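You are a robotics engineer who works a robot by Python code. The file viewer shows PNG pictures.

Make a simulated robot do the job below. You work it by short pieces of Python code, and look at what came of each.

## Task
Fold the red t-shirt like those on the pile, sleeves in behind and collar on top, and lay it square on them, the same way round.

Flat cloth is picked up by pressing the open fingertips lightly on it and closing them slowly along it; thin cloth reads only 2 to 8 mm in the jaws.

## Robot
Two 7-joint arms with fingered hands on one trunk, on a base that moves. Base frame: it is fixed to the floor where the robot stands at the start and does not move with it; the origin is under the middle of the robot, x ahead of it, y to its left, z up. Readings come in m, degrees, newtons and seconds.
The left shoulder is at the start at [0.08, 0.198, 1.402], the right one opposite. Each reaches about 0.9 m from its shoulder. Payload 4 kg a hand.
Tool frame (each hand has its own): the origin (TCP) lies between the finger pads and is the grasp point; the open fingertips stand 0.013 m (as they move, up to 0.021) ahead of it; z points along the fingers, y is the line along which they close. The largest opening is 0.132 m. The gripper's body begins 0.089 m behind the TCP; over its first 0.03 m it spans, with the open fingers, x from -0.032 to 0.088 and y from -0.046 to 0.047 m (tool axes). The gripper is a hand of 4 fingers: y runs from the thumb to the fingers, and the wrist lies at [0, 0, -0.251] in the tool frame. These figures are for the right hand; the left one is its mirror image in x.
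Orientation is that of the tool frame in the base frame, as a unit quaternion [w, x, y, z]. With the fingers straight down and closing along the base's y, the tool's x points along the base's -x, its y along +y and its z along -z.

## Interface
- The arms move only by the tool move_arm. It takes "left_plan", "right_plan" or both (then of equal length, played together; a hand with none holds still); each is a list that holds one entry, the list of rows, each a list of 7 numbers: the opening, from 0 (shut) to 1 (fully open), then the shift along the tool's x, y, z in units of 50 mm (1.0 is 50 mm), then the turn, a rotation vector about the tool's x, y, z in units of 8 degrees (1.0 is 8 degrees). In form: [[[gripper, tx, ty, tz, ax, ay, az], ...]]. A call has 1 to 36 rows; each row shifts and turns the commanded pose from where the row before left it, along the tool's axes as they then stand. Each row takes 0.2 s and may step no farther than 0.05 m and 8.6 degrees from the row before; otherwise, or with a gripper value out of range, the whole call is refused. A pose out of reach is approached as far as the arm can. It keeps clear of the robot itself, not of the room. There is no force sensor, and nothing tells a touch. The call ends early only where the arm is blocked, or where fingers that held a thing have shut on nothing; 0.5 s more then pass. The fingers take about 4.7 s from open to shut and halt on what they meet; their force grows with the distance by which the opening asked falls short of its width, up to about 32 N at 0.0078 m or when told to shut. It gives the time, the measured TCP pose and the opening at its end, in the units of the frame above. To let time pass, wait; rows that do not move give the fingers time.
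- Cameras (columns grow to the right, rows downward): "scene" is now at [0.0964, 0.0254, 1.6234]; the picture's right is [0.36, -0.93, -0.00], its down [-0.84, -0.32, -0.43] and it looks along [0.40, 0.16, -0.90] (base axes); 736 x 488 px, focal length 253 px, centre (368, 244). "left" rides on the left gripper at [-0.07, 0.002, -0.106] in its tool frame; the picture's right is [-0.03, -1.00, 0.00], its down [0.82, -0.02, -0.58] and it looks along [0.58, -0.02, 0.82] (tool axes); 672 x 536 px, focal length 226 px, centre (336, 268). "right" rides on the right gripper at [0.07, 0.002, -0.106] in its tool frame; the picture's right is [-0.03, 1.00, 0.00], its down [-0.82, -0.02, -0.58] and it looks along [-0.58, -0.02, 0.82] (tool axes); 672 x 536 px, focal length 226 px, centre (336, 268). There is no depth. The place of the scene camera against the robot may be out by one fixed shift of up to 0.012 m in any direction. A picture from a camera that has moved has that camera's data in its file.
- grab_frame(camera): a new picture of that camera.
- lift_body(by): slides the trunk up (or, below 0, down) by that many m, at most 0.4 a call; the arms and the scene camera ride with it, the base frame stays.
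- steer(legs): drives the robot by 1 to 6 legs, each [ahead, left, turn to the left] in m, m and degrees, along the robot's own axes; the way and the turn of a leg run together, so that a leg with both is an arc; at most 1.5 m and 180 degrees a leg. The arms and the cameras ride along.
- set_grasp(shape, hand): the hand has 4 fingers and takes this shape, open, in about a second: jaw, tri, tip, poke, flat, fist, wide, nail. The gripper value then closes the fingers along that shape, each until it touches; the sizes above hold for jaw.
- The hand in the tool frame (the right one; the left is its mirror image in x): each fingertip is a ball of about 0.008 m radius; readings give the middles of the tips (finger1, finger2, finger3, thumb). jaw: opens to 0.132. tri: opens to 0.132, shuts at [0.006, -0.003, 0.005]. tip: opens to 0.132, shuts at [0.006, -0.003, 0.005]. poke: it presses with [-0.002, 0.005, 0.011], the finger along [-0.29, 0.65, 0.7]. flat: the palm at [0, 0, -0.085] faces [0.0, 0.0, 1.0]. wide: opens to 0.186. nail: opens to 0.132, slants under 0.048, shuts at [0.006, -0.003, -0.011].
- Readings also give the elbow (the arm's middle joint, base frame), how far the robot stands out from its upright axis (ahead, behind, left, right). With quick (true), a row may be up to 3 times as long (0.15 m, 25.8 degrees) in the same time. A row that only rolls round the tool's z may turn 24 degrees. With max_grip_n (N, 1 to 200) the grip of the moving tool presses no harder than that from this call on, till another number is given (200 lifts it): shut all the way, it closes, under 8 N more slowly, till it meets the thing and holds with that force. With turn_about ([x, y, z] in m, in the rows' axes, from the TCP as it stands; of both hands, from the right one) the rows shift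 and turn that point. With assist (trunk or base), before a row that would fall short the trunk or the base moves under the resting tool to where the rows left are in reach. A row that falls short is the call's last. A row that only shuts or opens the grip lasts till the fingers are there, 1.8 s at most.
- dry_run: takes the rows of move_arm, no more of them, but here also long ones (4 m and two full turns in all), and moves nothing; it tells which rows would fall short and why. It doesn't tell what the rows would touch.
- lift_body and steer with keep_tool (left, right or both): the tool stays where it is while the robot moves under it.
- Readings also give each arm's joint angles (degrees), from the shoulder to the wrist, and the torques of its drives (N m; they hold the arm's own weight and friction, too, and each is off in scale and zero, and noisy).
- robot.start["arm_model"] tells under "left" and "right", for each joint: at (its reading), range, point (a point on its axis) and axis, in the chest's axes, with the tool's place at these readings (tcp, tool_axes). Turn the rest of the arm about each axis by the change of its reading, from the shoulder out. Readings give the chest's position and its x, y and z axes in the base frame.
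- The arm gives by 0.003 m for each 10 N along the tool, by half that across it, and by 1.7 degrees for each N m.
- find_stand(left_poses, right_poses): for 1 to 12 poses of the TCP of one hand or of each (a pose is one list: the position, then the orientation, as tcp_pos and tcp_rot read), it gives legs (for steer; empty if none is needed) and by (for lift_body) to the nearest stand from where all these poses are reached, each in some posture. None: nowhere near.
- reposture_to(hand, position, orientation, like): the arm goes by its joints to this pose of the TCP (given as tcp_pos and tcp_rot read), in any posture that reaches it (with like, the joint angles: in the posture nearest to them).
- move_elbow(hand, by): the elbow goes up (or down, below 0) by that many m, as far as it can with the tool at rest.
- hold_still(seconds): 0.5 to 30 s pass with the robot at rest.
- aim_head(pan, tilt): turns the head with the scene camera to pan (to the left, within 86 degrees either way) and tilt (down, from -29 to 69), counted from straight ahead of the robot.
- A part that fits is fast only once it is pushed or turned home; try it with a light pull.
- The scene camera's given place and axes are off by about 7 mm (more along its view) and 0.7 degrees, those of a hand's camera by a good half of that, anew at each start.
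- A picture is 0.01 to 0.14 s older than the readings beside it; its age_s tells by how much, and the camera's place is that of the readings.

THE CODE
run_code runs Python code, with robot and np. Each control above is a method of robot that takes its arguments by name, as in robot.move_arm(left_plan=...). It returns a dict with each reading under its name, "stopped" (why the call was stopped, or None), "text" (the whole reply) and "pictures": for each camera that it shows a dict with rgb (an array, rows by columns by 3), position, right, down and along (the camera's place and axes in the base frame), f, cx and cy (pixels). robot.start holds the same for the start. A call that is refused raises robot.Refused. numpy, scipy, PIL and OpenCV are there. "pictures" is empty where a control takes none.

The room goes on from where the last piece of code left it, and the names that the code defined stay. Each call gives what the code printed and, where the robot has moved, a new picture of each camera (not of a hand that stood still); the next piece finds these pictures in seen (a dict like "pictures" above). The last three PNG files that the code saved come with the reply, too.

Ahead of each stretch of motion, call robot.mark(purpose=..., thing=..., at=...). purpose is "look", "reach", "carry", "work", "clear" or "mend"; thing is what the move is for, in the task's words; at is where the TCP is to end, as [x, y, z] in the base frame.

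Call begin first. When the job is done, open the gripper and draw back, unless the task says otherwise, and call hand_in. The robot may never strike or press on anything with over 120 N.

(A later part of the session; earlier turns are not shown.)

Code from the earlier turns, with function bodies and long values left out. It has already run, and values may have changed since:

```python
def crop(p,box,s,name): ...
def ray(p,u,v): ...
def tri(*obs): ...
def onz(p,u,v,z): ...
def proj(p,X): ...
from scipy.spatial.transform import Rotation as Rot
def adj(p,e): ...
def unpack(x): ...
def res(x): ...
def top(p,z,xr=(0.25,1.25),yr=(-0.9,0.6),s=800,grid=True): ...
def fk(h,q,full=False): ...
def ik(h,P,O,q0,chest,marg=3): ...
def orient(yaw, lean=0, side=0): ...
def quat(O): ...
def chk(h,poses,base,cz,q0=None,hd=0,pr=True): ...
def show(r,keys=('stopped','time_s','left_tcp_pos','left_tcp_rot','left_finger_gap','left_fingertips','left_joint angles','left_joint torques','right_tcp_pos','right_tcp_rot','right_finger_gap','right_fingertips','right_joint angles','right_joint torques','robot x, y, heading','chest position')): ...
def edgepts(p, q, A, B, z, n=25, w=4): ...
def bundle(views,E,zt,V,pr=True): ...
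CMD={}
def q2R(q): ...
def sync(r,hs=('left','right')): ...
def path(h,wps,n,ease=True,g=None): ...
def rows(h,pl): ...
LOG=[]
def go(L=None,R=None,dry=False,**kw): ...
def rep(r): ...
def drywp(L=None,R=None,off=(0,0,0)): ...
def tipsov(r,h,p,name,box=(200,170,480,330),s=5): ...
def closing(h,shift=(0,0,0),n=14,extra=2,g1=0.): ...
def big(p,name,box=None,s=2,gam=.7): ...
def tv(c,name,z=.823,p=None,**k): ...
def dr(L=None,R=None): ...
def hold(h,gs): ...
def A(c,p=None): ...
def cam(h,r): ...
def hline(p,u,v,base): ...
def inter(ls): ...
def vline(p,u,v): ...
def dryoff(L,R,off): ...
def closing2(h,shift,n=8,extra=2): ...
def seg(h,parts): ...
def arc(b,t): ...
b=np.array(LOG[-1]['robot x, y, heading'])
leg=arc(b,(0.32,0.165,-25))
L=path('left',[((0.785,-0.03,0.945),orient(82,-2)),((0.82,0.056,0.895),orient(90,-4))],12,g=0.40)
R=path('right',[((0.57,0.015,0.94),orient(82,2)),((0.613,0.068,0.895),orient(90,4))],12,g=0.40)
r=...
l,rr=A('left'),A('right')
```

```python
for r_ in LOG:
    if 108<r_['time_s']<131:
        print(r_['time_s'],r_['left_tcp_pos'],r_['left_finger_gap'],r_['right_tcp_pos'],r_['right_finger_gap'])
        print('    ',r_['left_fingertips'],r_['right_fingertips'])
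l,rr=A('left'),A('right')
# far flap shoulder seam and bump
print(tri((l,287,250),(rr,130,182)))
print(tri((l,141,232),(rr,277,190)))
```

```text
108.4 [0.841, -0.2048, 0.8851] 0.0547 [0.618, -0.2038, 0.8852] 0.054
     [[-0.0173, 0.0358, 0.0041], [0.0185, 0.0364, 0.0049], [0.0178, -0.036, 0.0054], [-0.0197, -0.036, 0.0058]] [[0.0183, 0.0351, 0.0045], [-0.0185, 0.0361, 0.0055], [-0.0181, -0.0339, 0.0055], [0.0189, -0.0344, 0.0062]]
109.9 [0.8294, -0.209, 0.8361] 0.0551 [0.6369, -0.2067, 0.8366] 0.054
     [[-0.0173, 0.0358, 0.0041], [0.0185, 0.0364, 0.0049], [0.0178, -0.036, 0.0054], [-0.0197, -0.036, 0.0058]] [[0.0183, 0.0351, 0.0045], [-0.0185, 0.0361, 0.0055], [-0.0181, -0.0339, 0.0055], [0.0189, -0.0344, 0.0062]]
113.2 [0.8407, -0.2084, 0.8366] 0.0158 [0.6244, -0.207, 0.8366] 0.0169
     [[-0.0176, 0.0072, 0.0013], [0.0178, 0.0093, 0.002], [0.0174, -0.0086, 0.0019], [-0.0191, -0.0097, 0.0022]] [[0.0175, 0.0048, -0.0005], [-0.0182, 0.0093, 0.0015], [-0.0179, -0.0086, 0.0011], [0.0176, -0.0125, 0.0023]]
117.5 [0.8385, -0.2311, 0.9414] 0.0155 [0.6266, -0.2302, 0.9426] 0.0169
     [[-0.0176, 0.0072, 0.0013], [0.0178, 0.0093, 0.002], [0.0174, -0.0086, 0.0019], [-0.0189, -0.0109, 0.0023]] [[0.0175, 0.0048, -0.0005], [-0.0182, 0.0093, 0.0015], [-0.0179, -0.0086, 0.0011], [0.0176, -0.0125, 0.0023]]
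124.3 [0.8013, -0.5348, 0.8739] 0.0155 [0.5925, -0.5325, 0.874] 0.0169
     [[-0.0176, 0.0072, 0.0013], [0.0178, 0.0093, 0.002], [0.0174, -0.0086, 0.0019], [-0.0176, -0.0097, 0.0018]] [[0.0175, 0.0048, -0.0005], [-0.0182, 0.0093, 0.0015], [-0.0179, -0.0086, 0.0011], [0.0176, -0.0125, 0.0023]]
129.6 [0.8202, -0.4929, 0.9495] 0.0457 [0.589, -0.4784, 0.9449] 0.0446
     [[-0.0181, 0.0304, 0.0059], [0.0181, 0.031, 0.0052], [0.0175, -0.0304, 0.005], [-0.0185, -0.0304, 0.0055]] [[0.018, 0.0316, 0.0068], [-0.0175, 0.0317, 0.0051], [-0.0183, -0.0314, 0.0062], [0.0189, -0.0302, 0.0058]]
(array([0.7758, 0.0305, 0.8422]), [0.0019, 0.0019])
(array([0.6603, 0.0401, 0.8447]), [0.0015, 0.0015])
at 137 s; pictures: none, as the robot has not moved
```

```python
robot.mark(purpose='reach',thing='shoulder corners of the red t-shirt',at=[0.82,0.058,0.835])
L=path('left',[((0.8205,0.059,0.8345),orient(90,-4))],6,g=[.35]*6)
R=path('right',[((0.605,0.069,0.8345),orient(90,4))],6,g=[.35]*6)
r=go(L,R)
P21={c:r['pictures'][c] for c in r['pictures']}
```

```text
t 138.2 stopped None chest [0.3188, 0.1606, 1.3515]
left [0.8214 0.0578 0.8361] dev mm [ 0.9 -1.2  1.6] deg [-0.2 -0.1 -0.4] gap 0.0464 tip bottom z [0.825  0.8254 0.8214 0.8209]
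   tips [[-0.0178, 0.0314, 0.0052], [0.0185, 0.0304, 0.0048], [0.0181, -0.0309, 0.0047], [-0.0185, -0.0311, 0.005]]
   q [-9.4, 0.5, 37.8, 61.0, 136.5, 128.1, -11.5] tau [0.29, 12.96, 10.21, 6.19, 0.05, 0.02, 0.03]
right [0.6054 0.0683 0.836 ] dev mm [ 0.4 -0.7  1.5] deg [-0.2  0.1 -0.2] gap 0.0461 tip bottom z [0.821  0.8202 0.8242 0.8255]
   tips [[0.018, 0.0296, 0.0051], [-0.0179, 0.0312, 0.0056], [-0.0184, -0.0313, 0.0059], [0.0193, -0.0314, 0.0047]]
   q [-48.2, -26.9, 41.3, 89.7, 134.3, 125.2, -20.8] tau [-0.78, 2.71, 9.2, 5.84, 0.1, 0.39, 0.07]
at 138 s; pictures: scene, right, left
```

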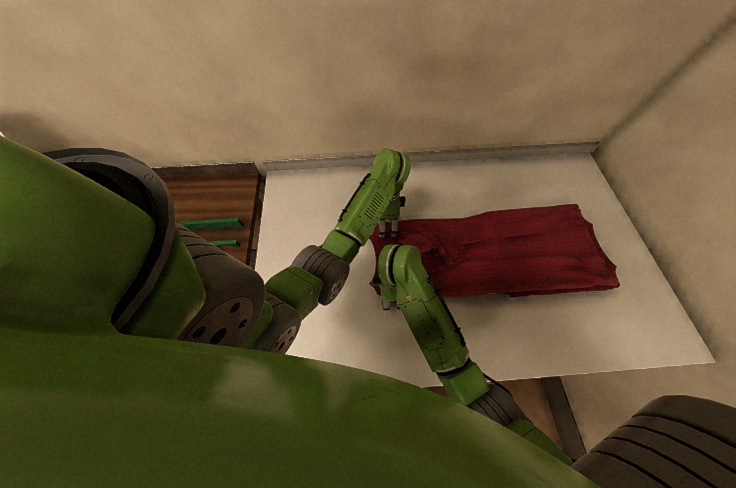

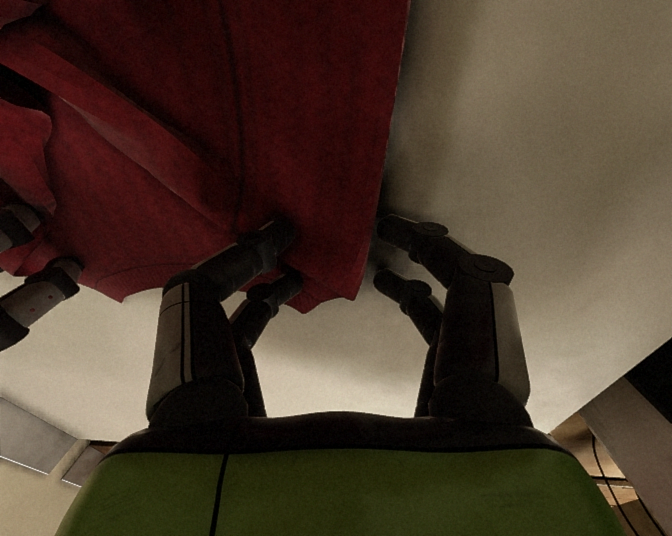

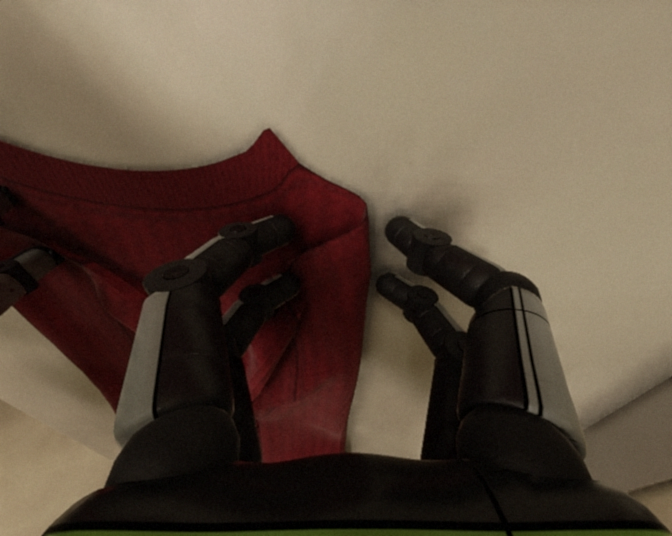

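```python
r=go(closing2('left',(0.0,0,0),n=8,extra=2),closing2('right',(0.001,0,0),n=8,extra=2))
big(r['pictures']['left'],'/tmp/a.png',box=(0,80,480,400),s=2,gam=.55)
big(r['pictures']['right'],'/tmp/b.png',box=(0,80,480,400),s=2,gam=.55)
```

```text
t 139.4 stopped stopped in row 2 (right hand): the arm was blocked; the commanded pose is now the measured one chest [0.3192, 0.1606, 1.3513]
left [0.8214 0.0579 0.8358] dev mm [ 0.9 -1.1  1.3] deg [-0.1 -0.  -0.4] gap 0.0356 tip bottom z [0.8248 0.8249 0.8207 0.8219]
   tips [[-0.0174, 0.0261, 0.0048], [0.0183, 0.0257, 0.0047], [0.0179, -0.0255, 0.0054], [-0.0191, -0.0248, 0.0042]]
   q [-9.4, 0.5, 37.8, 61.0, 136.5, 128.3, -11.6] tau [0.05, 13.91, 10.55, 6.01, 0.05, 0.17, -0.03]
right [0.6067 0.0701 0.8362] dev mm [0.7 1.1 1.7] deg [ 0.3 -0.2 -0.1] gap 0.023 tip bottom z [0.8216 0.822  0.8254 0.8245]
   tips [[0.0184, 0.0187, 0.0051], [-0.0179, 0.0187, 0.0049], [-0.0177, -0.0191, 0.0043], [0.0187, -0.019, 0.005]]
   q [-48.2, -26.9, 41.1, 90.0, 134.9, 124.6, -20.4] tau [-0.83, 3.72, 10.7, 7.7, -0.11, 0.1, 0.1]
Traceback (most recent call last):
  File "code84", line 2, in <module>
    big(r['pictures']['left'],'/tmp/a.png',box=(0,80,480,400),s=2,gam=.55)
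        ~~~~~~~~~~~~~^^^^^^^^
KeyError: 'left'
at 140 s; pictures: scene, right, left
```

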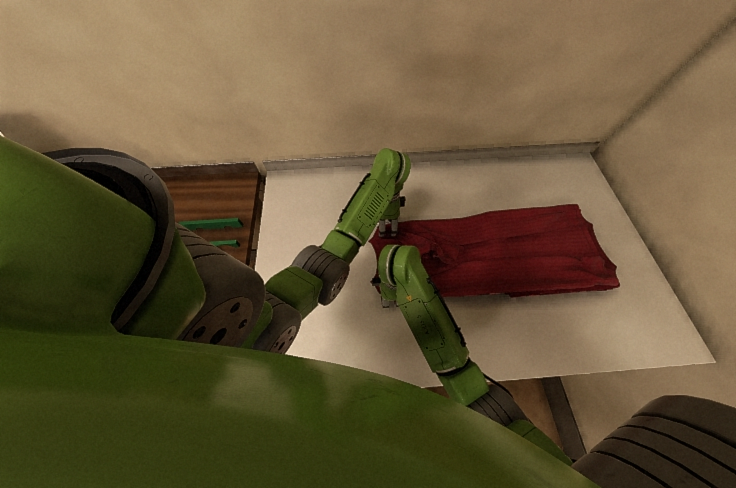

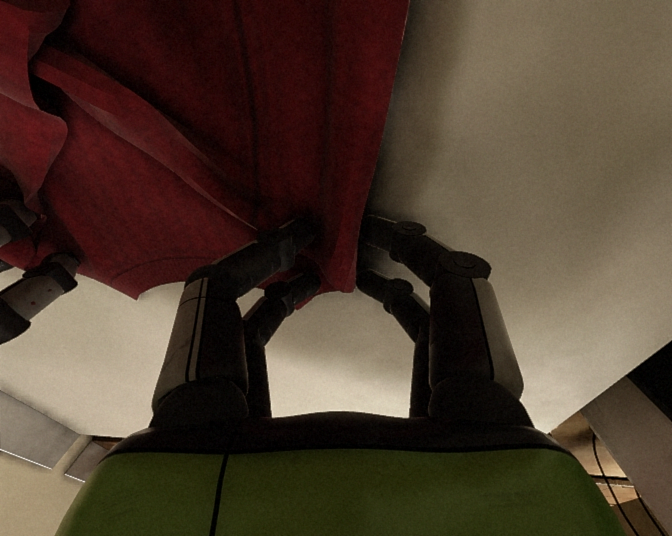

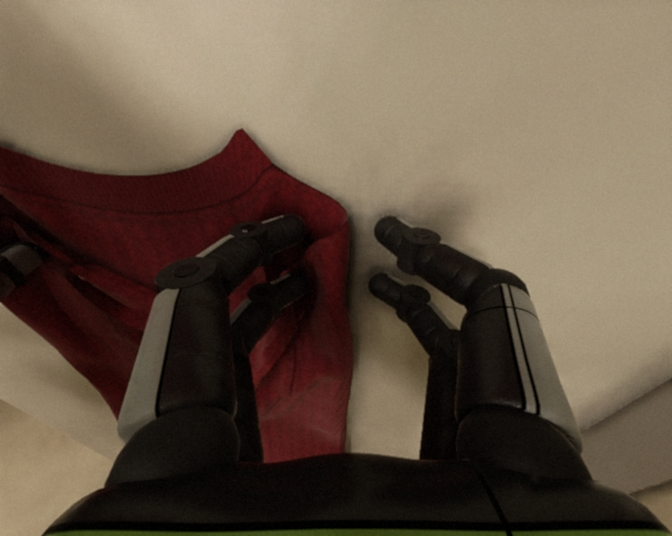

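```python
print(r['text'])
print(np.array(rows('right',closing2('right',(0.001,0,0),n=8,extra=2))[:3]))
Rb=Rot.from_euler('z',-24.8,degrees=True).as_matrix()
for h in('left','right'):
    pts=fk(h,np.array(r[h+'_joint angles']),True)[2]
    print(h,np.round(pts,3).tolist())
    print(np.round(pts@Rb.T+r['chest position'],3).tolist())
l,rr=A('left'),A('right')
print('far edge',[onz(l,u,v,.828) for u,v in[(346,211),(352,250),(350,290),(353,350)]],'far neck',onz(l,241,129,.823))
print('near edge',[onz(rr,u,v,.828) for u,v in[(354,290),(361,230),(375,170),(392,100)]])
```

```text
time_s: 139.4
left_tcp_pos: [0.8214, 0.0579, 0.8358]
left_tcp_rot: [-0.025, -0.704, 0.709, 0.024]
left_finger_gap: 0.0356
left_shape: jaw
left_fingertips: [[-0.0174, 0.0261, 0.0048], [0.0183, 0.0257, 0.0047], [0.0179, -0.0255, 0.0054], [-0.0191, -0.0248, 0.0042]]
left_joint angles: [-9.4, 0.5, 37.8, 61.0, 136.5, 128.3, -11.6]
left_joint torques: [0.05, 13.91, 10.55, 6.01, 0.05, 0.17, -0.03]
left_elbow: [0.583, 0.232, 1.074]
right_tcp_pos: [0.6067, 0.0701, 0.8362]
right_tcp_rot: [0.028, -0.706, 0.707, -0.024]
right_finger_gap: 0.023
right_shape: jaw
right_fingertips: [[0.0184, 0.0187, 0.0051], [-0.0179, 0.0187, 0.0049], [-0.0177, -0.0191, 0.0043], [0.0187, -0.019, 0.005]]
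right_joint angles: [-48.2, -26.9, 41.1, 90.0, 134.9, 124.6, -20.4]
right_joint torques: [-0.83, 3.72, 10.7, 7.7, -0.11, 0.1, 0.1]
right_elbow: [0.307, -0.052, 1.048]
left joints allow a turn about the tool's z of: [170.0, -190.0]
right joints allow a turn about the tool's z of: [200.0, -160.0]
trunk travel left (down, up): [-0.761, 0.079]
robot x, y, heading: [0.3206, 0.1627, -24.8]
stands out: [0.58, 0.28, 0.28, 0.34]
chest position: [0.3192, 0.1606, 1.3513]
chest axes: [[0.9075, -0.42, -0.0015], [0.42, 0.9075, -0.0001], [0.0014, -0.0005, 1.0]]
head pan, tilt: [21.1, 64.4]
stopped in row 2 (right hand): the arm was blocked; the commanded pose is now the measured one
[[ 0.          0.          0.          0.          0.          0.
   0.        ]
 [ 0.          0.         -0.00249391  0.00017439  0.          0.
   0.        ]
 [ 0.          0.         -0.00249391  0.00017439  0.          0.
   0.        ]]
left [[0.079, 0.197, 0.1], [0.079, 0.197, 0.0], [0.081, 0.197, -0.168], [0.211, 0.175, -0.277], [0.312, 0.159, -0.297], [0.514, 0.125, -0.263], [0.51, 0.123, -0.333]]
[[0.474, 0.307, 1.452], [0.474, 0.306, 1.351], [0.475, 0.306, 1.183], [0.585, 0.231, 1.074], [0.669, 0.174, 1.054], [0.839, 0.059, 1.088], [0.834, 0.059, 1.018]]
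right [[0.079, -0.198, 0.1], [0.079, -0.198, 0.0], [0.029, -0.254, -0.15], [0.079, -0.198, -0.304], [0.148, -0.12, -0.314], [0.282, 0.03, -0.263], [0.287, 0.032, -0.333]]
[[0.308, -0.052, 1.452], [0.308, -0.052, 1.352], [0.238, -0.082, 1.202], [0.308, -0.052, 1.048], [0.403, -0.011, 1.037], [0.588, 0.069, 1.088], [0.593, 0.069, 1.018]]
far edge [array([0.8255, 0.0845, 0.828 ]), array([0.8297, 0.0614, 0.828 ]), array([0.83  , 0.0311, 0.828 ]), array([ 0.8353, -0.0333,  0.828 ])] far neck [0.7765 0.1196 0.823 ]
near edge [array([0.5977, 0.1007, 0.828 ]), array([0.5942, 0.0538, 0.828 ]), array([0.5883, 0.0208, 0.828 ]), array([ 0.5829, -0.0073,  0.828 ])]
at 140 s; pictures: none, as the robot has not moved
```

```python
sync(r);CMD['left'][2]=0.27;CMD['right'][2]=0.175
L=path('left',[((0.8185,0.0575,0.8340),orient(90,-2.5))],2,g=[.24,.2],ease=False)
c=CMD['left'];CMD['left']=list(L[-1])
L+=path('left',[((0.8135,0.0575,0.8340),orient(90,-2.5))],5,g=0.0,ease=False)
CMD['left']=c
L+=[L[-1]]*2
R=hold('right',[.175,.175,.175,.14,.105,.07,.035,0,0])
r=go(L,R)
```

```text
t 142.3 stopped None chest [0.3191, 0.1606, 1.3513]
left [0.8137 0.0575 0.8339] dev mm [ 0.2  0.  -0.1] deg [ 0.2 -0.1  0.2] gap 0.0155 tip bottom z [0.8273 0.8256 0.8236 0.8235]
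   tips [[-0.0176, 0.004, -0.0012], [0.0176, 0.0083, 0.0006], [0.0176, -0.0091, 0.0019], [-0.0175, -0.0101, 0.002]]
   q [-10.7, -1.8, 38.1, 63.5, 136.0, 127.3, -9.4] tau [0.13, 13.51, 10.29, 6.28, -0.06, 0.05, 0.01]
right [0.6065 0.07   0.8362] dev mm [-0.2 -0.1  0. ] deg [ 0.1  0.1 -0.2] gap 0.0155 tip bottom z [0.8264 0.8274 0.8278 0.8263]
   tips [[0.0181, 0.0071, 0.0012], [-0.0179, 0.0067, 0.0004], [-0.0178, -0.0073, 0.0011], [0.0172, -0.0095, 0.0025]]
   q [-48.2, -26.9, 41.0, 90.0, 135.0, 124.6, -20.4] tau [-0.51, 3.63, 10.51, 7.17, -0.05, 0.16, 0.07]
at 142 s; pictures: scene, right, left
```

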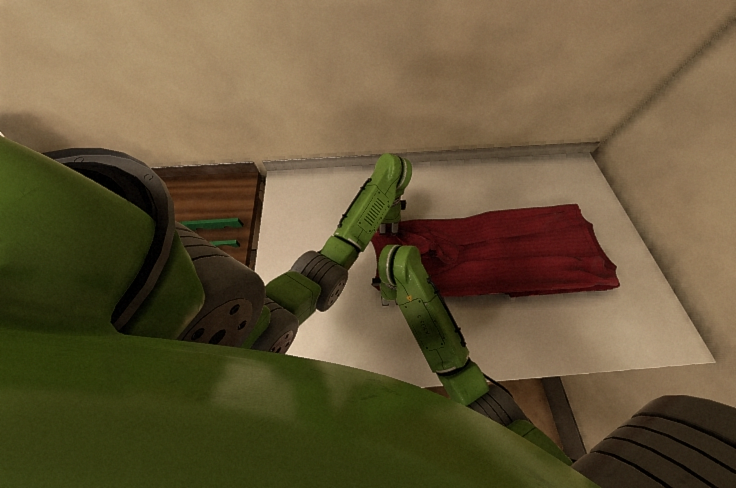

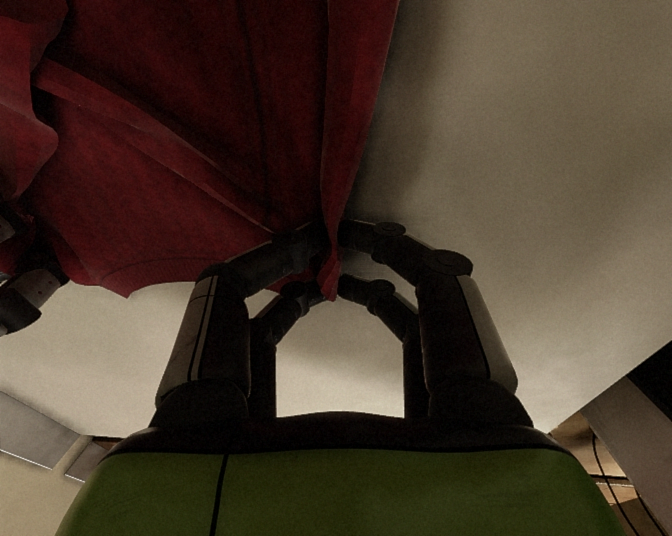

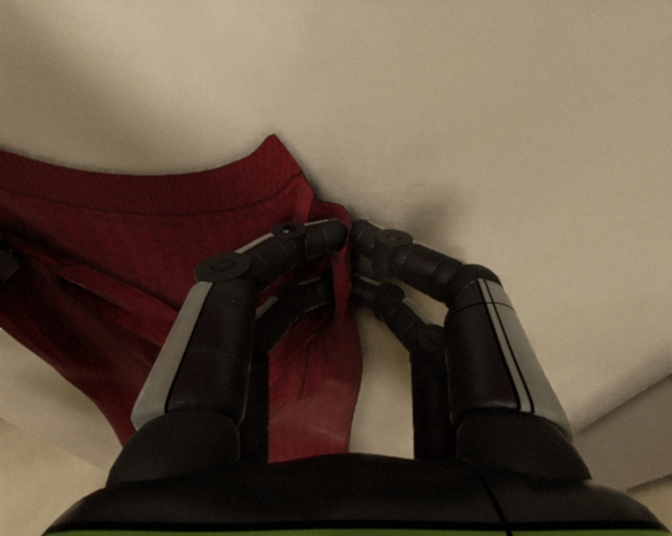

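```python
def liftplan(z=1.04,y=-0.095,ll=-6,lr=14,n=18):
    L=path('left',[((0.803,0.025,0.90),orient(108,-3)),((0.791,-0.035,(0.9+z)/2+.005),orient(142,(ll-3)/2)),((0.786,y-0.005,z),orient(175,ll))],n)
    R=path('right',[((0.613,0.037,0.90),orient(72,7)),((0.620,-0.024,(0.9+z)/2+.005),orient(36,(lr+7)/2)),((0.622,y+0.005,z),orient(0,lr))],n)
    return L,R
for z in(1.02,1.05,1.08):
    L,R=liftplan(z)
    print(z);print(robot.dry_run(left_plan=[rows('left',L)],right_plan=[rows('right',R)])['text'])
    chk('left',[(p_,o) for p_,o,g in L[5::6]],(0.319,0.161),1.351,r['left_joint angles'],hd=-24.8)
    chk('right',[(p_,o) for p_,o,g in R[5::6]],(0.319,0.161),1.351,r['right_joint angles'],hd=-24.8)
```

```text
1.02
every row is in reach
left fingertips at the last pose, as now bent (base frame): [[0.768, -0.102, 1.023], [0.803, -0.11, 1.017], [0.804, -0.093, 1.016], [0.768, -0.088, 1.02]]
right fingertips at the last pose, as now bent (base frame): [[0.605, -0.083, 1.015], [0.639, -0.084, 1.025], [0.64, -0.097, 1.024], [0.605, -0.1, 1.014]]
left [0.8  0.02 0.9 ] err 0.0 [-15  -1  47  62 125 143   3] elbow [0.58 0.22 1.09]
left [ 0.79 -0.05  0.98] err 0.0 [-22  11  50  53 112 161  36] elbow [0.61 0.16 1.14]
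left [ 0.79 -0.1   1.02] err 0.0 [-25  22  50  41 114 161  66] elbow [0.62 0.13 1.18]
right [0.61 0.03 0.9 ] err 0.0 [-42 -33  51  97 126 137 -15] elbow [ 0.3  -0.05  1.06]
right [ 0.62 -0.04  0.98] err 0.0 [-27 -38  60 103 116 152   1] elbow [ 0.3  -0.05  1.08]
right [ 0.62 -0.09  1.02] err 0.0 [-16 -40  67 103 111 161  11] elbow [ 0.31 -0.05  1.09]
1.05
every row is in reach
left fingertips at the last pose, as now bent (base frame): [[0.768, -0.102, 1.052], [0.803, -0.109, 1.047], [0.804, -0.092, 1.045], [0.768, -0.088, 1.049]]
right fingertips at the last pose, as now bent (base frame): [[0.604, -0.083, 1.044], [0.639, -0.084, 1.054], [0.639, -0.097, 1.053], [0.605, -0.1, 1.043]]
left [0.8  0.02 0.91] err 0.0 [-15  -1  47  62 125 144   4] elbow [0.59 0.21 1.09]
left [ 0.79 -0.05  1.  ] err 0.0 [-22  10  58  46 112 161  37] elbow [0.61 0.16 1.16]
left [ 0.79 -0.1   1.05] err 0.0 [-25  22  60  31 114 161  66] elbow [0.62 0.13 1.21]
right [0.61 0.03 0.91] err 0.0 [-42 -33  51  97 125 138 -15] elbow [ 0.3  -0.05  1.06]
right [ 0.62 -0.04  1.  ] err 0.0 [-27 -41  67 100 113 156  -1] elbow [ 0.31 -0.05  1.09]
right [ 0.62 -0.09  1.05] err 0.0 [-16 -47  82  96 111 161  11] elbow [ 0.31 -0.05  1.12]
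1.08
every row is in reach
left fingertips at the last pose, as now bent (base frame): [[0.768, -0.102, 1.083], [0.803, -0.109, 1.077], [0.804, -0.092, 1.076], [0.768, -0.088, 1.08]]
right fingertips at the last pose, as now bent (base frame): [[0.604, -0.083, 1.074], [0.639, -0.084, 1.084], [0.639, -0.097, 1.083], [0.605, -0.1, 1.073]]
left [0.8  0.02 0.91] err 0.0 [-15   0  48  62 124 145   4] elbow [0.59 0.21 1.1 ]
left [ 0.79 -0.05  1.02] err 0.0 [-22   9  66  39 112 161  37] elbow [0.61 0.16 1.18]
left [ 0.79 -0.1   1.08] err 0.0 [-25  24  68  21 114 161  66] elbow [0.62 0.13 1.24]
right [0.61 0.03 0.91] err 0.0 [-41 -34  52  97 125 139 -15] elbow [ 0.3  -0.05  1.06]
right [ 0.62 -0.04  1.02] err 0.0 [-27 -44  75  97 111 158  -3] elbow [ 0.31 -0.05  1.11]
right [ 0.62 -0.09  1.08] err 5.4 [-16 -52  92  92 111 161  11] elbow [ 0.31 -0.05  1.14]
at 143 s; pictures: scene
```

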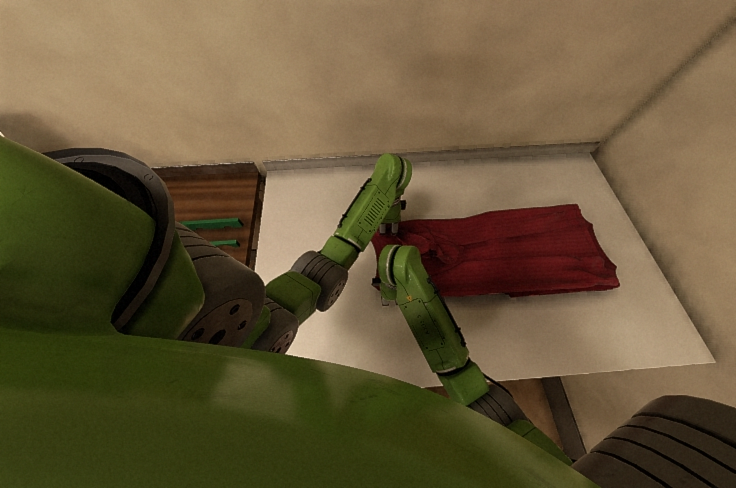

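```python
for r_ in LOG:
    for h in('left','right'):
        q=r_[h+'_joint angles']
        if q[5]>152 or r_['stopped']:
            O=q2R(r_[h+'_tcp_rot'])
            print(r_['time_s'],h,'dz %.3f'%(r_[h+'_tcp_pos'][2]-r_['chest position'][2]),np.round(np.array(r_[h+'_tcp_pos'][:2])-r_['chest position'][:2],2),'zdir',np.round(O[:,2],2),np.round(q).astype(int),(r_['stopped'] or '')[:60])
```

```text
17.2 left dz -0.388 [0.34 0.21] zdir [-0.07  0.   -1.  ] [   2  -54   86   81  110  159 -151] 
17.2 right dz -0.462 [ 0.34 -0.23] zdir [-0.3   0.   -0.95] [  6 -37  75  62 103 165   8] 
26.4 right dz -0.487 [ 0.4  -0.24] zdir [-0.74 -0.   -0.67] [  4  21  49   1 101 164  10] 
84.2 left dz -0.462 [0.39 0.24] zdir [ 0.31 -0.   -0.95] [ 11 -39  42 108 146 114 -48] stopped in row 8 (right hand): the arm was blocked; the comm
84.2 right dz -0.482 [ 0.45 -0.25] zdir [ 0.51  0.   -0.86] [ 12 -42  48  95 162  84 -37] stopped in row 8 (right hand): the arm was blocked; the comm
97.7 left dz -0.440 [0.38 0.24] zdir [-0.04 -0.01 -1.  ] [  8 -40  72  77 123 144 -94] stopped in row 10 (left hand): the arm was blocked (arm near
97.7 right dz -0.461 [ 0.34 -0.23] zdir [-0.05 -0.   -1.  ] [  7 -46  69  83 126 139 -61] stopped in row 10 (left hand): the arm was blocked (arm near
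129.6 right dz -0.406 [ 0.26 -0.15] zdir [-0. -0. -1.] [-14 -61  62 113 115 153 -50] 
133.1 right dz -0.406 [ 0.17 -0.25] zdir [-0. -0. -1.] [-14 -61  62 113 115 153 -50] 
139.4 left dz -0.515 [ 0.5 -0.1] zdir [-0.07 -0.   -1.  ] [ -9   0  38  61 136 128 -12] stopped in row 2 (right hand): the arm was blocked; the comm
139.4 right dz -0.515 [ 0.29 -0.09] zdir [ 0.07  0.01 -1.  ] [-48 -27  41  90 135 125 -20] stopped in row 2 (right hand): the arm was blocked; the comm
at 143 s; pictures: none, as the robot has not moved
```

```python
robot.mark(purpose='work',thing='fold the collar half of the red t-shirt over onto the pile',at=[0.80,-0.567,0.895])
L,R=liftplan(1.05,y=-0.09,ll=-6,lr=12,n=18)
if dr(L,R): r=go(L,R)
```

```text
every row is in reach
t 147.4 stopped None chest [0.3193, 0.1595, 1.3539]
left [ 0.7857 -0.0958  1.0495] dev mm [-0.3 -0.8 -0.5] deg [ 0.  -0.   0.2] gap 0.0151 tip bottom z [1.0445 1.0391 1.0377 1.0411]
   tips [[-0.0176, 0.004, -0.0012], [0.0176, 0.0083, 0.0006], [0.0176, -0.0091, 0.0019], [-0.0171, -0.0101, 0.0021]]
   q [-25.1, 20.9, 60.0, 33.9, 109.8, 165.0, 62.1] tau [0.35, 20.69, 12.47, 6.63, -0.03, 0.06, 0.06]
right [ 0.6218 -0.0849  1.05  ] dev mm [-0.2  0.1  0. ] deg [-0.1  0.1 -0.1] gap 0.0151 tip bottom z [1.0376 1.0453 1.0446 1.036 ]
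   tips [[0.0174, 0.0059, 0.0008], [-0.0179, 0.0067, 0.0004], [-0.0178, -0.0073, 0.0011], [0.0172, -0.0095, 0.0025]]
   q [-18.1, -49.7, 87.0, 91.5, 111.5, 159.2, 14.2] tau [-1.03, 2.37, 13.05, 6.61, -0.16, 0.24, 0.15]
at 147 s; pictures: scene, right, left
```

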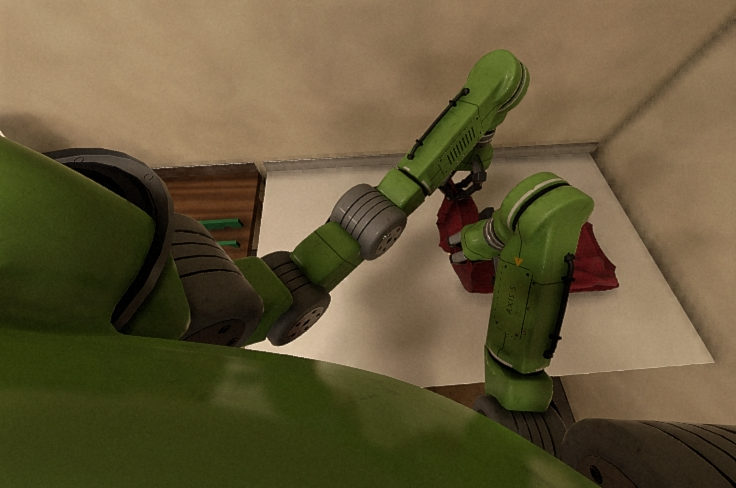

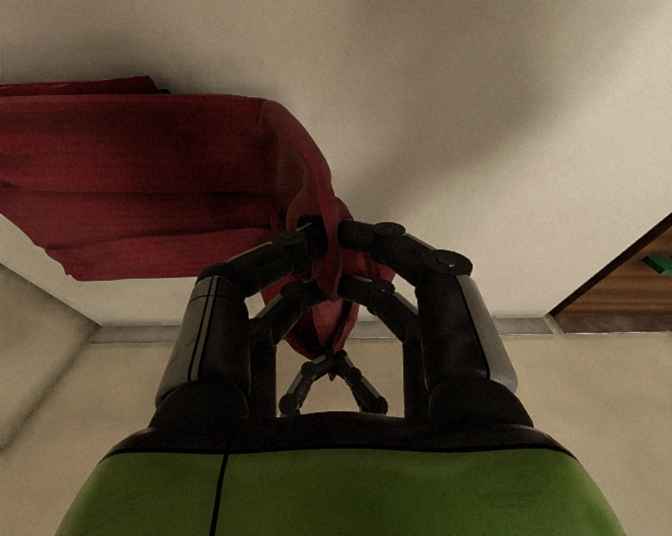

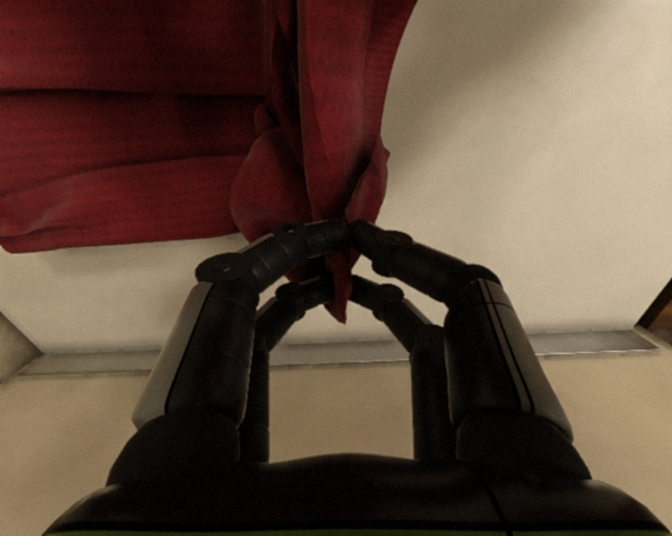

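```python
P22=dict(seen)
big(seen['left'],'/tmp/a.png',box=(130,0,480,360),s=3,gam=.5)
big(seen['right'],'/tmp/b.png',box=(130,60,480,420),s=3,gam=.5)
big(seen['scene'],'/tmp/c.png',box=(400,140,640,320),s=5,gam=.6)
for ride in(0.37,0.39,0.41):
    B=(0.317,0.16-ride);print(ride)
    y0=-0.09-ride
    chk('left',[((0.783,y0,1.05),orient(175,-6)),((0.79,(y0-.567)/2,0.97),orient(212,-5)),((0.80,-.57,0.895),orient(250,-4)),((0.80,-.57,0.895),orient(262,-4))],B,1.354,r['left_joint angles'],hd=-24.8)
    chk('right',[((0.62,y0,1.05),orient(0,12)),((0.61,(y0-.567)/2,0.97),orient(-45,8)),((0.598,-.565,0.895),orient(-88,4))],B,1.354,r['right_joint angles'],hd=-24.8)
```

```text
0.37
left [ 0.78 -0.46  1.05] err 0.0 [-25  19  64  30 114 161  65] elbow [ 0.62 -0.24  1.21]
left [ 0.79 -0.51  0.97] err 0.0 [-28  33  32  39 132 138 124] elbow [ 0.63 -0.27  1.18]
left [ 0.8  -0.57  0.9 ] err 36.4 [-29  56 -12  53 142 122 169] elbow [ 0.64 -0.29  1.16]
left [ 0.8  -0.57  0.9 ] err 69.2 [-29  52 -12  64 133 136 169] elbow [ 0.63 -0.28  1.14]
right [ 0.62 -0.46  1.05] err 0.0 [-17 -49  87  91 112 159  13] elbow [ 0.31 -0.42  1.13]
right [ 0.61 -0.51  0.97] err 0.0 [ -6 -35  61  98 116 156  50] elbow [ 0.32 -0.43  1.08]
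right [ 0.6  -0.56  0.9 ] err 0.0 [  3 -23  40  98 124 145  93] elbow [ 0.32 -0.43  1.05]
0.39
left [ 0.78 -0.48  1.05] err 0.0 [-25  19  64  30 114 161  65] elbow [ 0.62 -0.26  1.21]
left [ 0.79 -0.52  0.97] err 0.0 [-27  30  34  41 130 140 121] elbow [ 0.63 -0.28  1.17]
left [ 0.8  -0.57  0.9 ] err 22.7 [-29  54 -12  55 141 123 169] elbow [ 0.63 -0.31  1.15]
left [ 0.8  -0.57  0.9 ] err 55.7 [-28  50 -12  66 132 137 169] elbow [ 0.63 -0.29  1.14]
right [ 0.62 -0.48  1.05] err 0.0 [-17 -49  87  91 112 159  13] elbow [ 0.31 -0.44  1.13]
right [ 0.61 -0.52  0.97] err 0.0 [ -8 -35  60  99 115 157  52] elbow [ 0.31 -0.44  1.08]
right [ 0.6  -0.56  0.9 ] err 0.0 [ -1 -24  39 101 123 146  96] elbow [ 0.31 -0.45  1.05]
0.41
left [ 0.78 -0.5   1.05] err 0.0 [-25  19  64  30 114 161  65] elbow [ 0.62 -0.28  1.21]
left [ 0.79 -0.53  0.97] err 0.0 [-27  28  36  43 128 142 119] elbow [ 0.62 -0.3   1.17]
left [ 0.8  -0.57  0.9 ] err 9.2 [-28  52 -12  58 140 125 169] elbow [ 0.63 -0.32  1.14]
left [ 0.8  -0.57  0.9 ] err 42.4 [-27  48 -12  68 132 137 169] elbow [ 0.63 -0.3   1.13]
right [ 0.62 -0.5   1.05] err 0.0 [-17 -49  87  91 112 159  13] elbow [ 0.31 -0.46  1.13]
right [ 0.61 -0.53  0.97] err 0.0 [-10 -35  59 100 114 157  53] elbow [ 0.31 -0.46  1.08]
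right [ 0.6  -0.56  0.9 ] err 0.0 [ -4 -25  38 103 123 146  99] elbow [ 0.31 -0.46  1.05]
at 147 s; pictures: a.png, b.png, c.png
```

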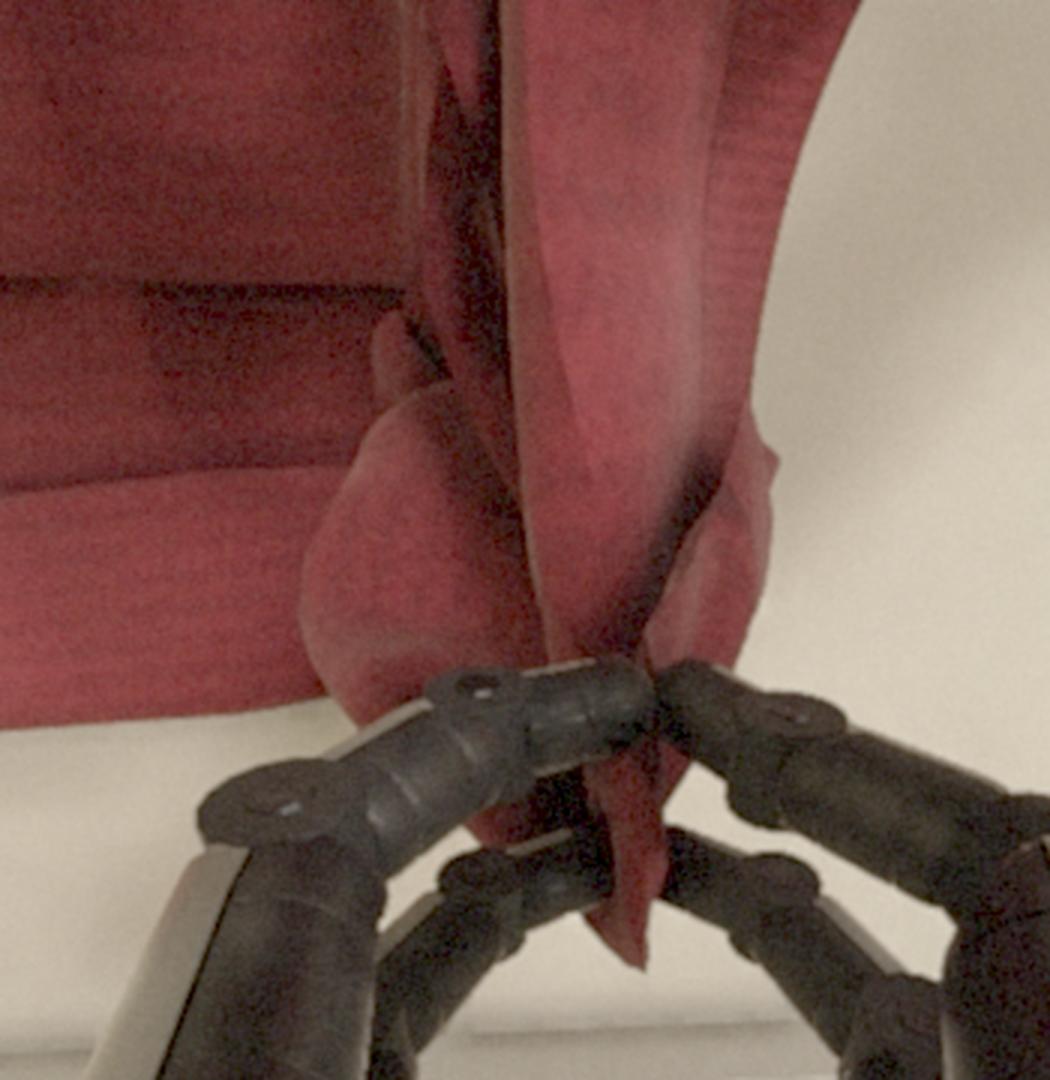

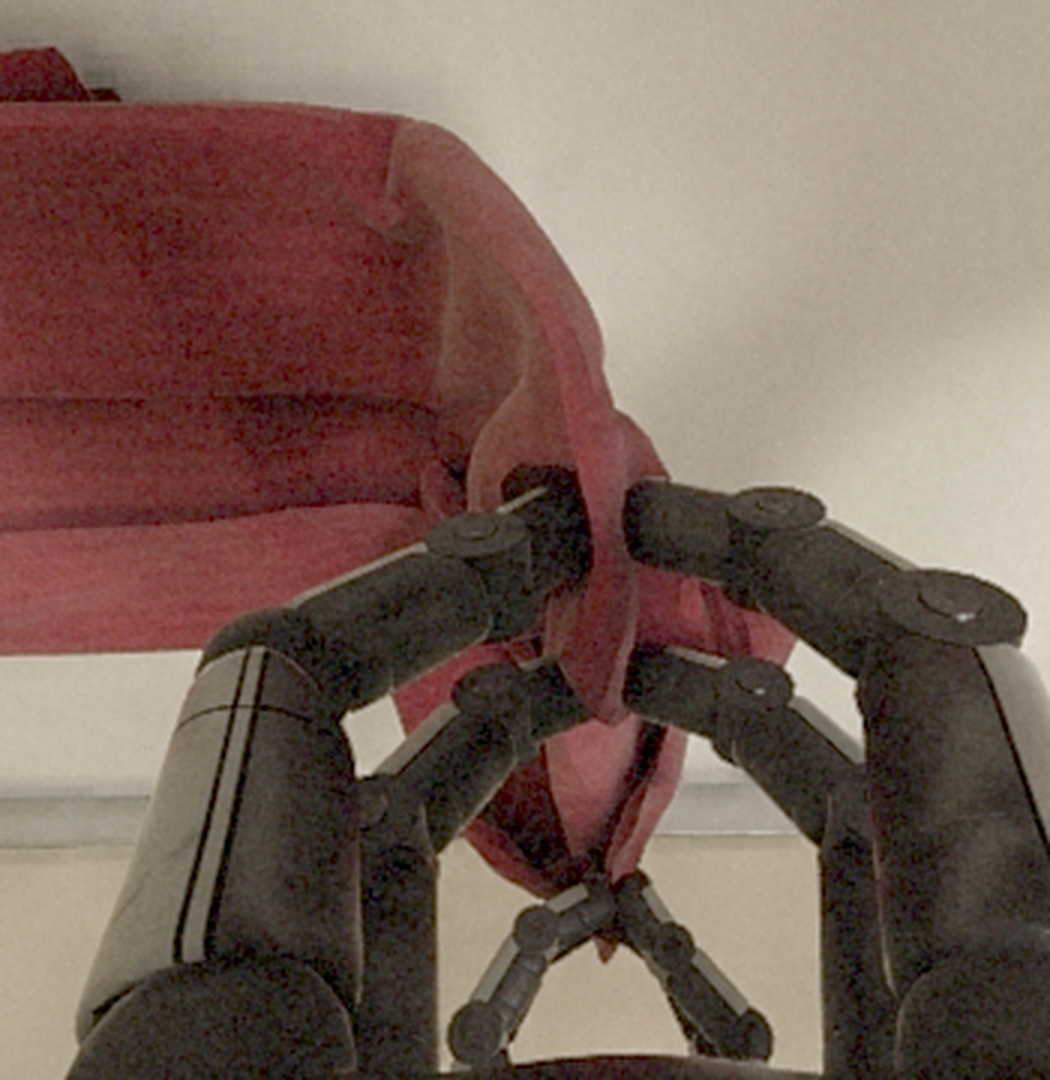

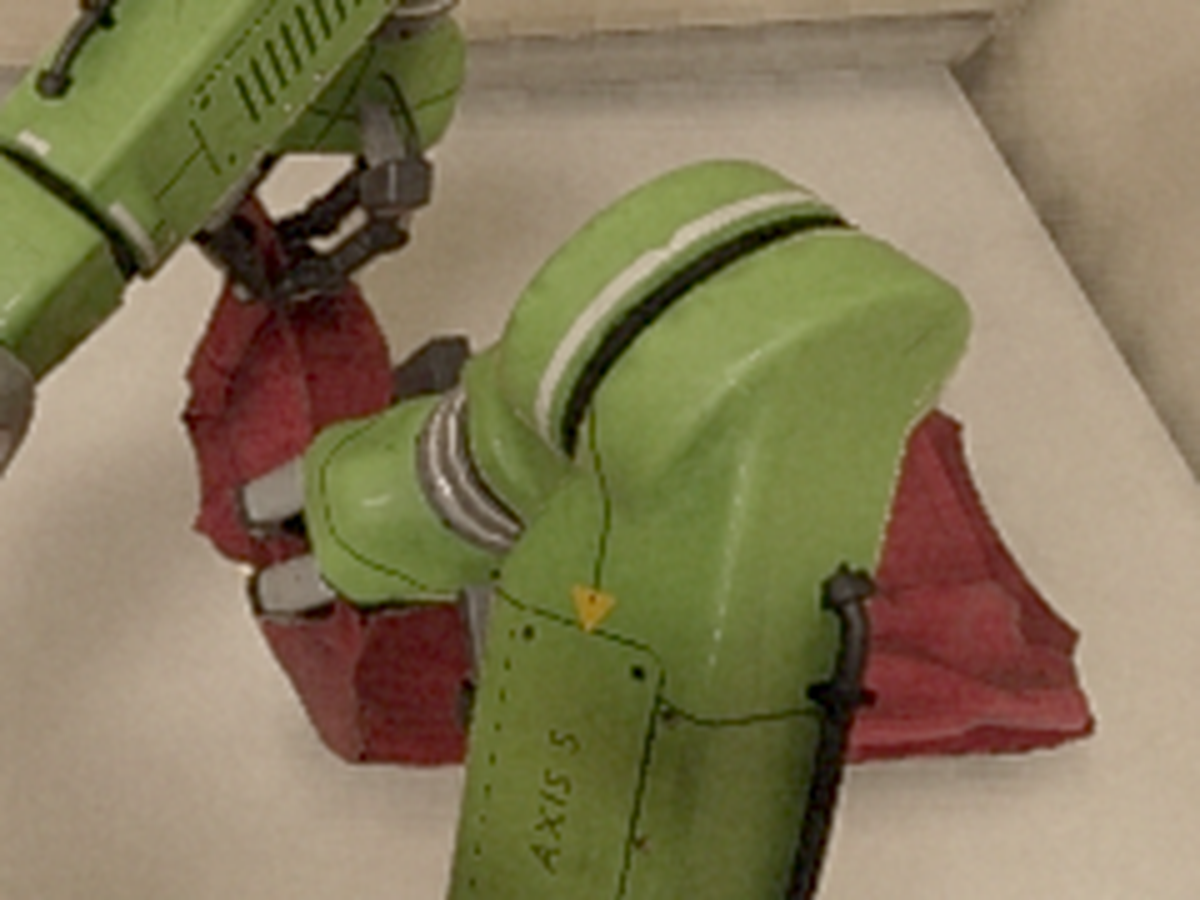

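```python
b=np.array(r['robot x, y, heading'])
leg=arc(b,(b[0]-0.003,b[1]-0.385,b[2]));print(leg)
r=robot.steer(legs=[leg]);LOG.append(r);sync(r);rep(r);print(r['robot x, y, heading'])
```

```text
[0.15876571930617947, -0.35075268548250843, 0.0]
t 150.5 stopped None chest [0.312, -0.2269, 1.3539]
left [ 0.774  -0.4899  1.0492] dev mm [0. 0. 0.] deg [0. 0. 0.] gap 0.0151 tip bottom z [1.0442 1.0388 1.0374 1.0408]
   tips [[-0.0176, 0.004, -0.0012], [0.0176, 0.0083, 0.0006], [0.0176, -0.0091, 0.0019], [-0.0171, -0.0101, 0.0021]]
   q [-25.2, 20.9, 59.9, 33.9, 109.8, 165.0, 62.1] tau [0.33, 20.24, 12.53, 6.22, -0.09, 0.2, 0.01]
right [ 0.6103 -0.4765  1.0494] dev mm [0. 0. 0.] deg [0. 0. 0.] gap 0.0151 tip bottom z [1.037  1.0447 1.044  1.0354]
   tips [[0.0174, 0.0059, 0.0008], [-0.0179, 0.0067, 0.0004], [-0.0178, -0.0073, 0.0011], [0.0172, -0.0095, 0.0025]]
   q [-17.7, -49.6, 87.0, 91.4, 111.8, 159.3, 14.0] tau [-0.83, 2.3, 12.83, 6.96, -0.09, 0.18, 0.14]
[0.3082, -0.2231, -25.6]
at 151 s; pictures: scene, right, left
```

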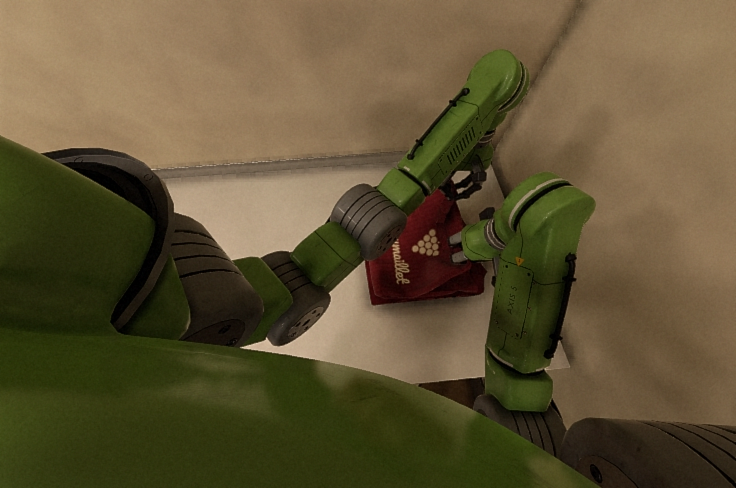

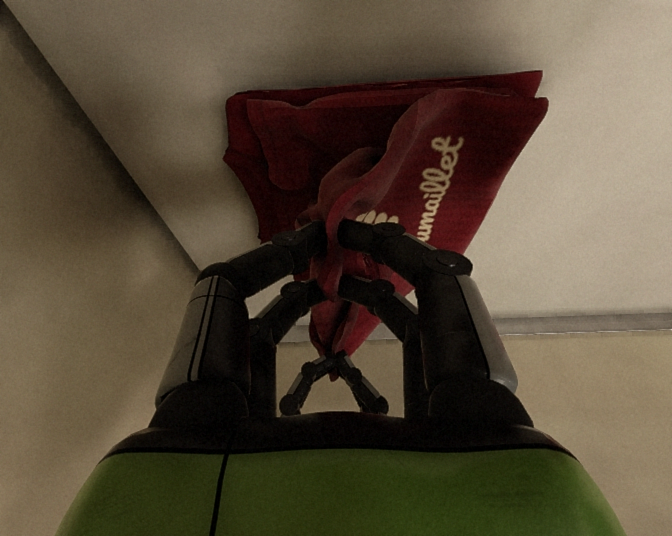

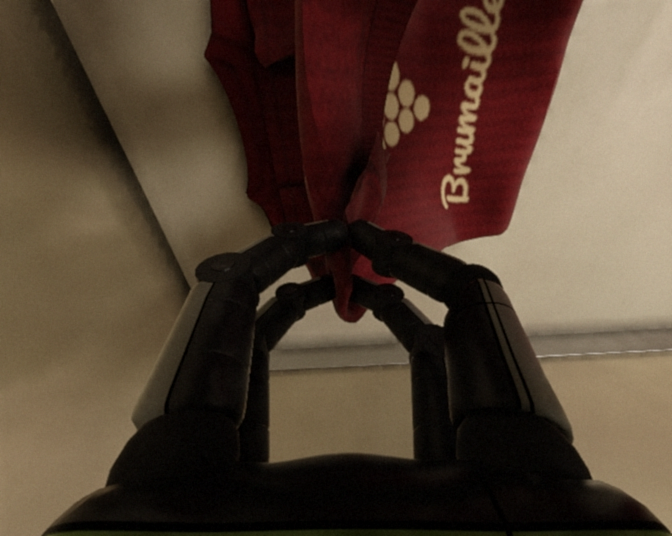

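```python
P23=dict(seen)
l,rr,s=A('left'),A('right'),A('scene')
print('pile near +y corner',onz(rr,542,71,.858),'fold near corner',onz(rr,547,100,.865),'fold far corner',onz(l,508,230,.865))
print('pile near neck',onz(rr,224,158,.858),onz(l,206,55,.858),tri((rr,224,158),(l,206,55)))
print('pile far neck',onz(rr,260,239,.858),onz(l,247,194,.858),tri((rr,260,239),(l,247,194)))
print('pile near shoulder',onz(rr,226,99,.858),'hem near corner',onz(rr,247,100,.865))
big(seen['left'],'/tmp/a.png',box=(180,0,600,340),s=3,gam=.5)
big(seen['right'],'/tmp/b.png',box=(190,50,570,400),s=3,gam=.5)
big(seen['scene'],'/tmp/c.png',box=(340,160,520,320),s=6,gam=.6)
```

```text
pile near +y corner [ 0.5535 -0.2719  0.858 ] fold near corner [ 0.5759 -0.2575  0.865 ] fold far corner [ 0.842  -0.2599  0.865 ]
pile near neck [ 0.6178 -0.6128  0.858 ] [ 0.63   -0.6088  0.858 ] (array([ 0.6243, -0.619 ,  0.8396]), [0.0024, 0.0024])
pile far neck [ 0.7463 -0.6065  0.858 ] [ 0.766  -0.6055  0.858 ] (array([ 0.7711, -0.6193,  0.8271]), [0.0013, 0.0013])
pile near shoulder [ 0.5603 -0.5867  0.858 ] hem near corner [ 0.5609 -0.5632  0.865 ]
at 151 s; pictures: a.png, b.png, c.png
```

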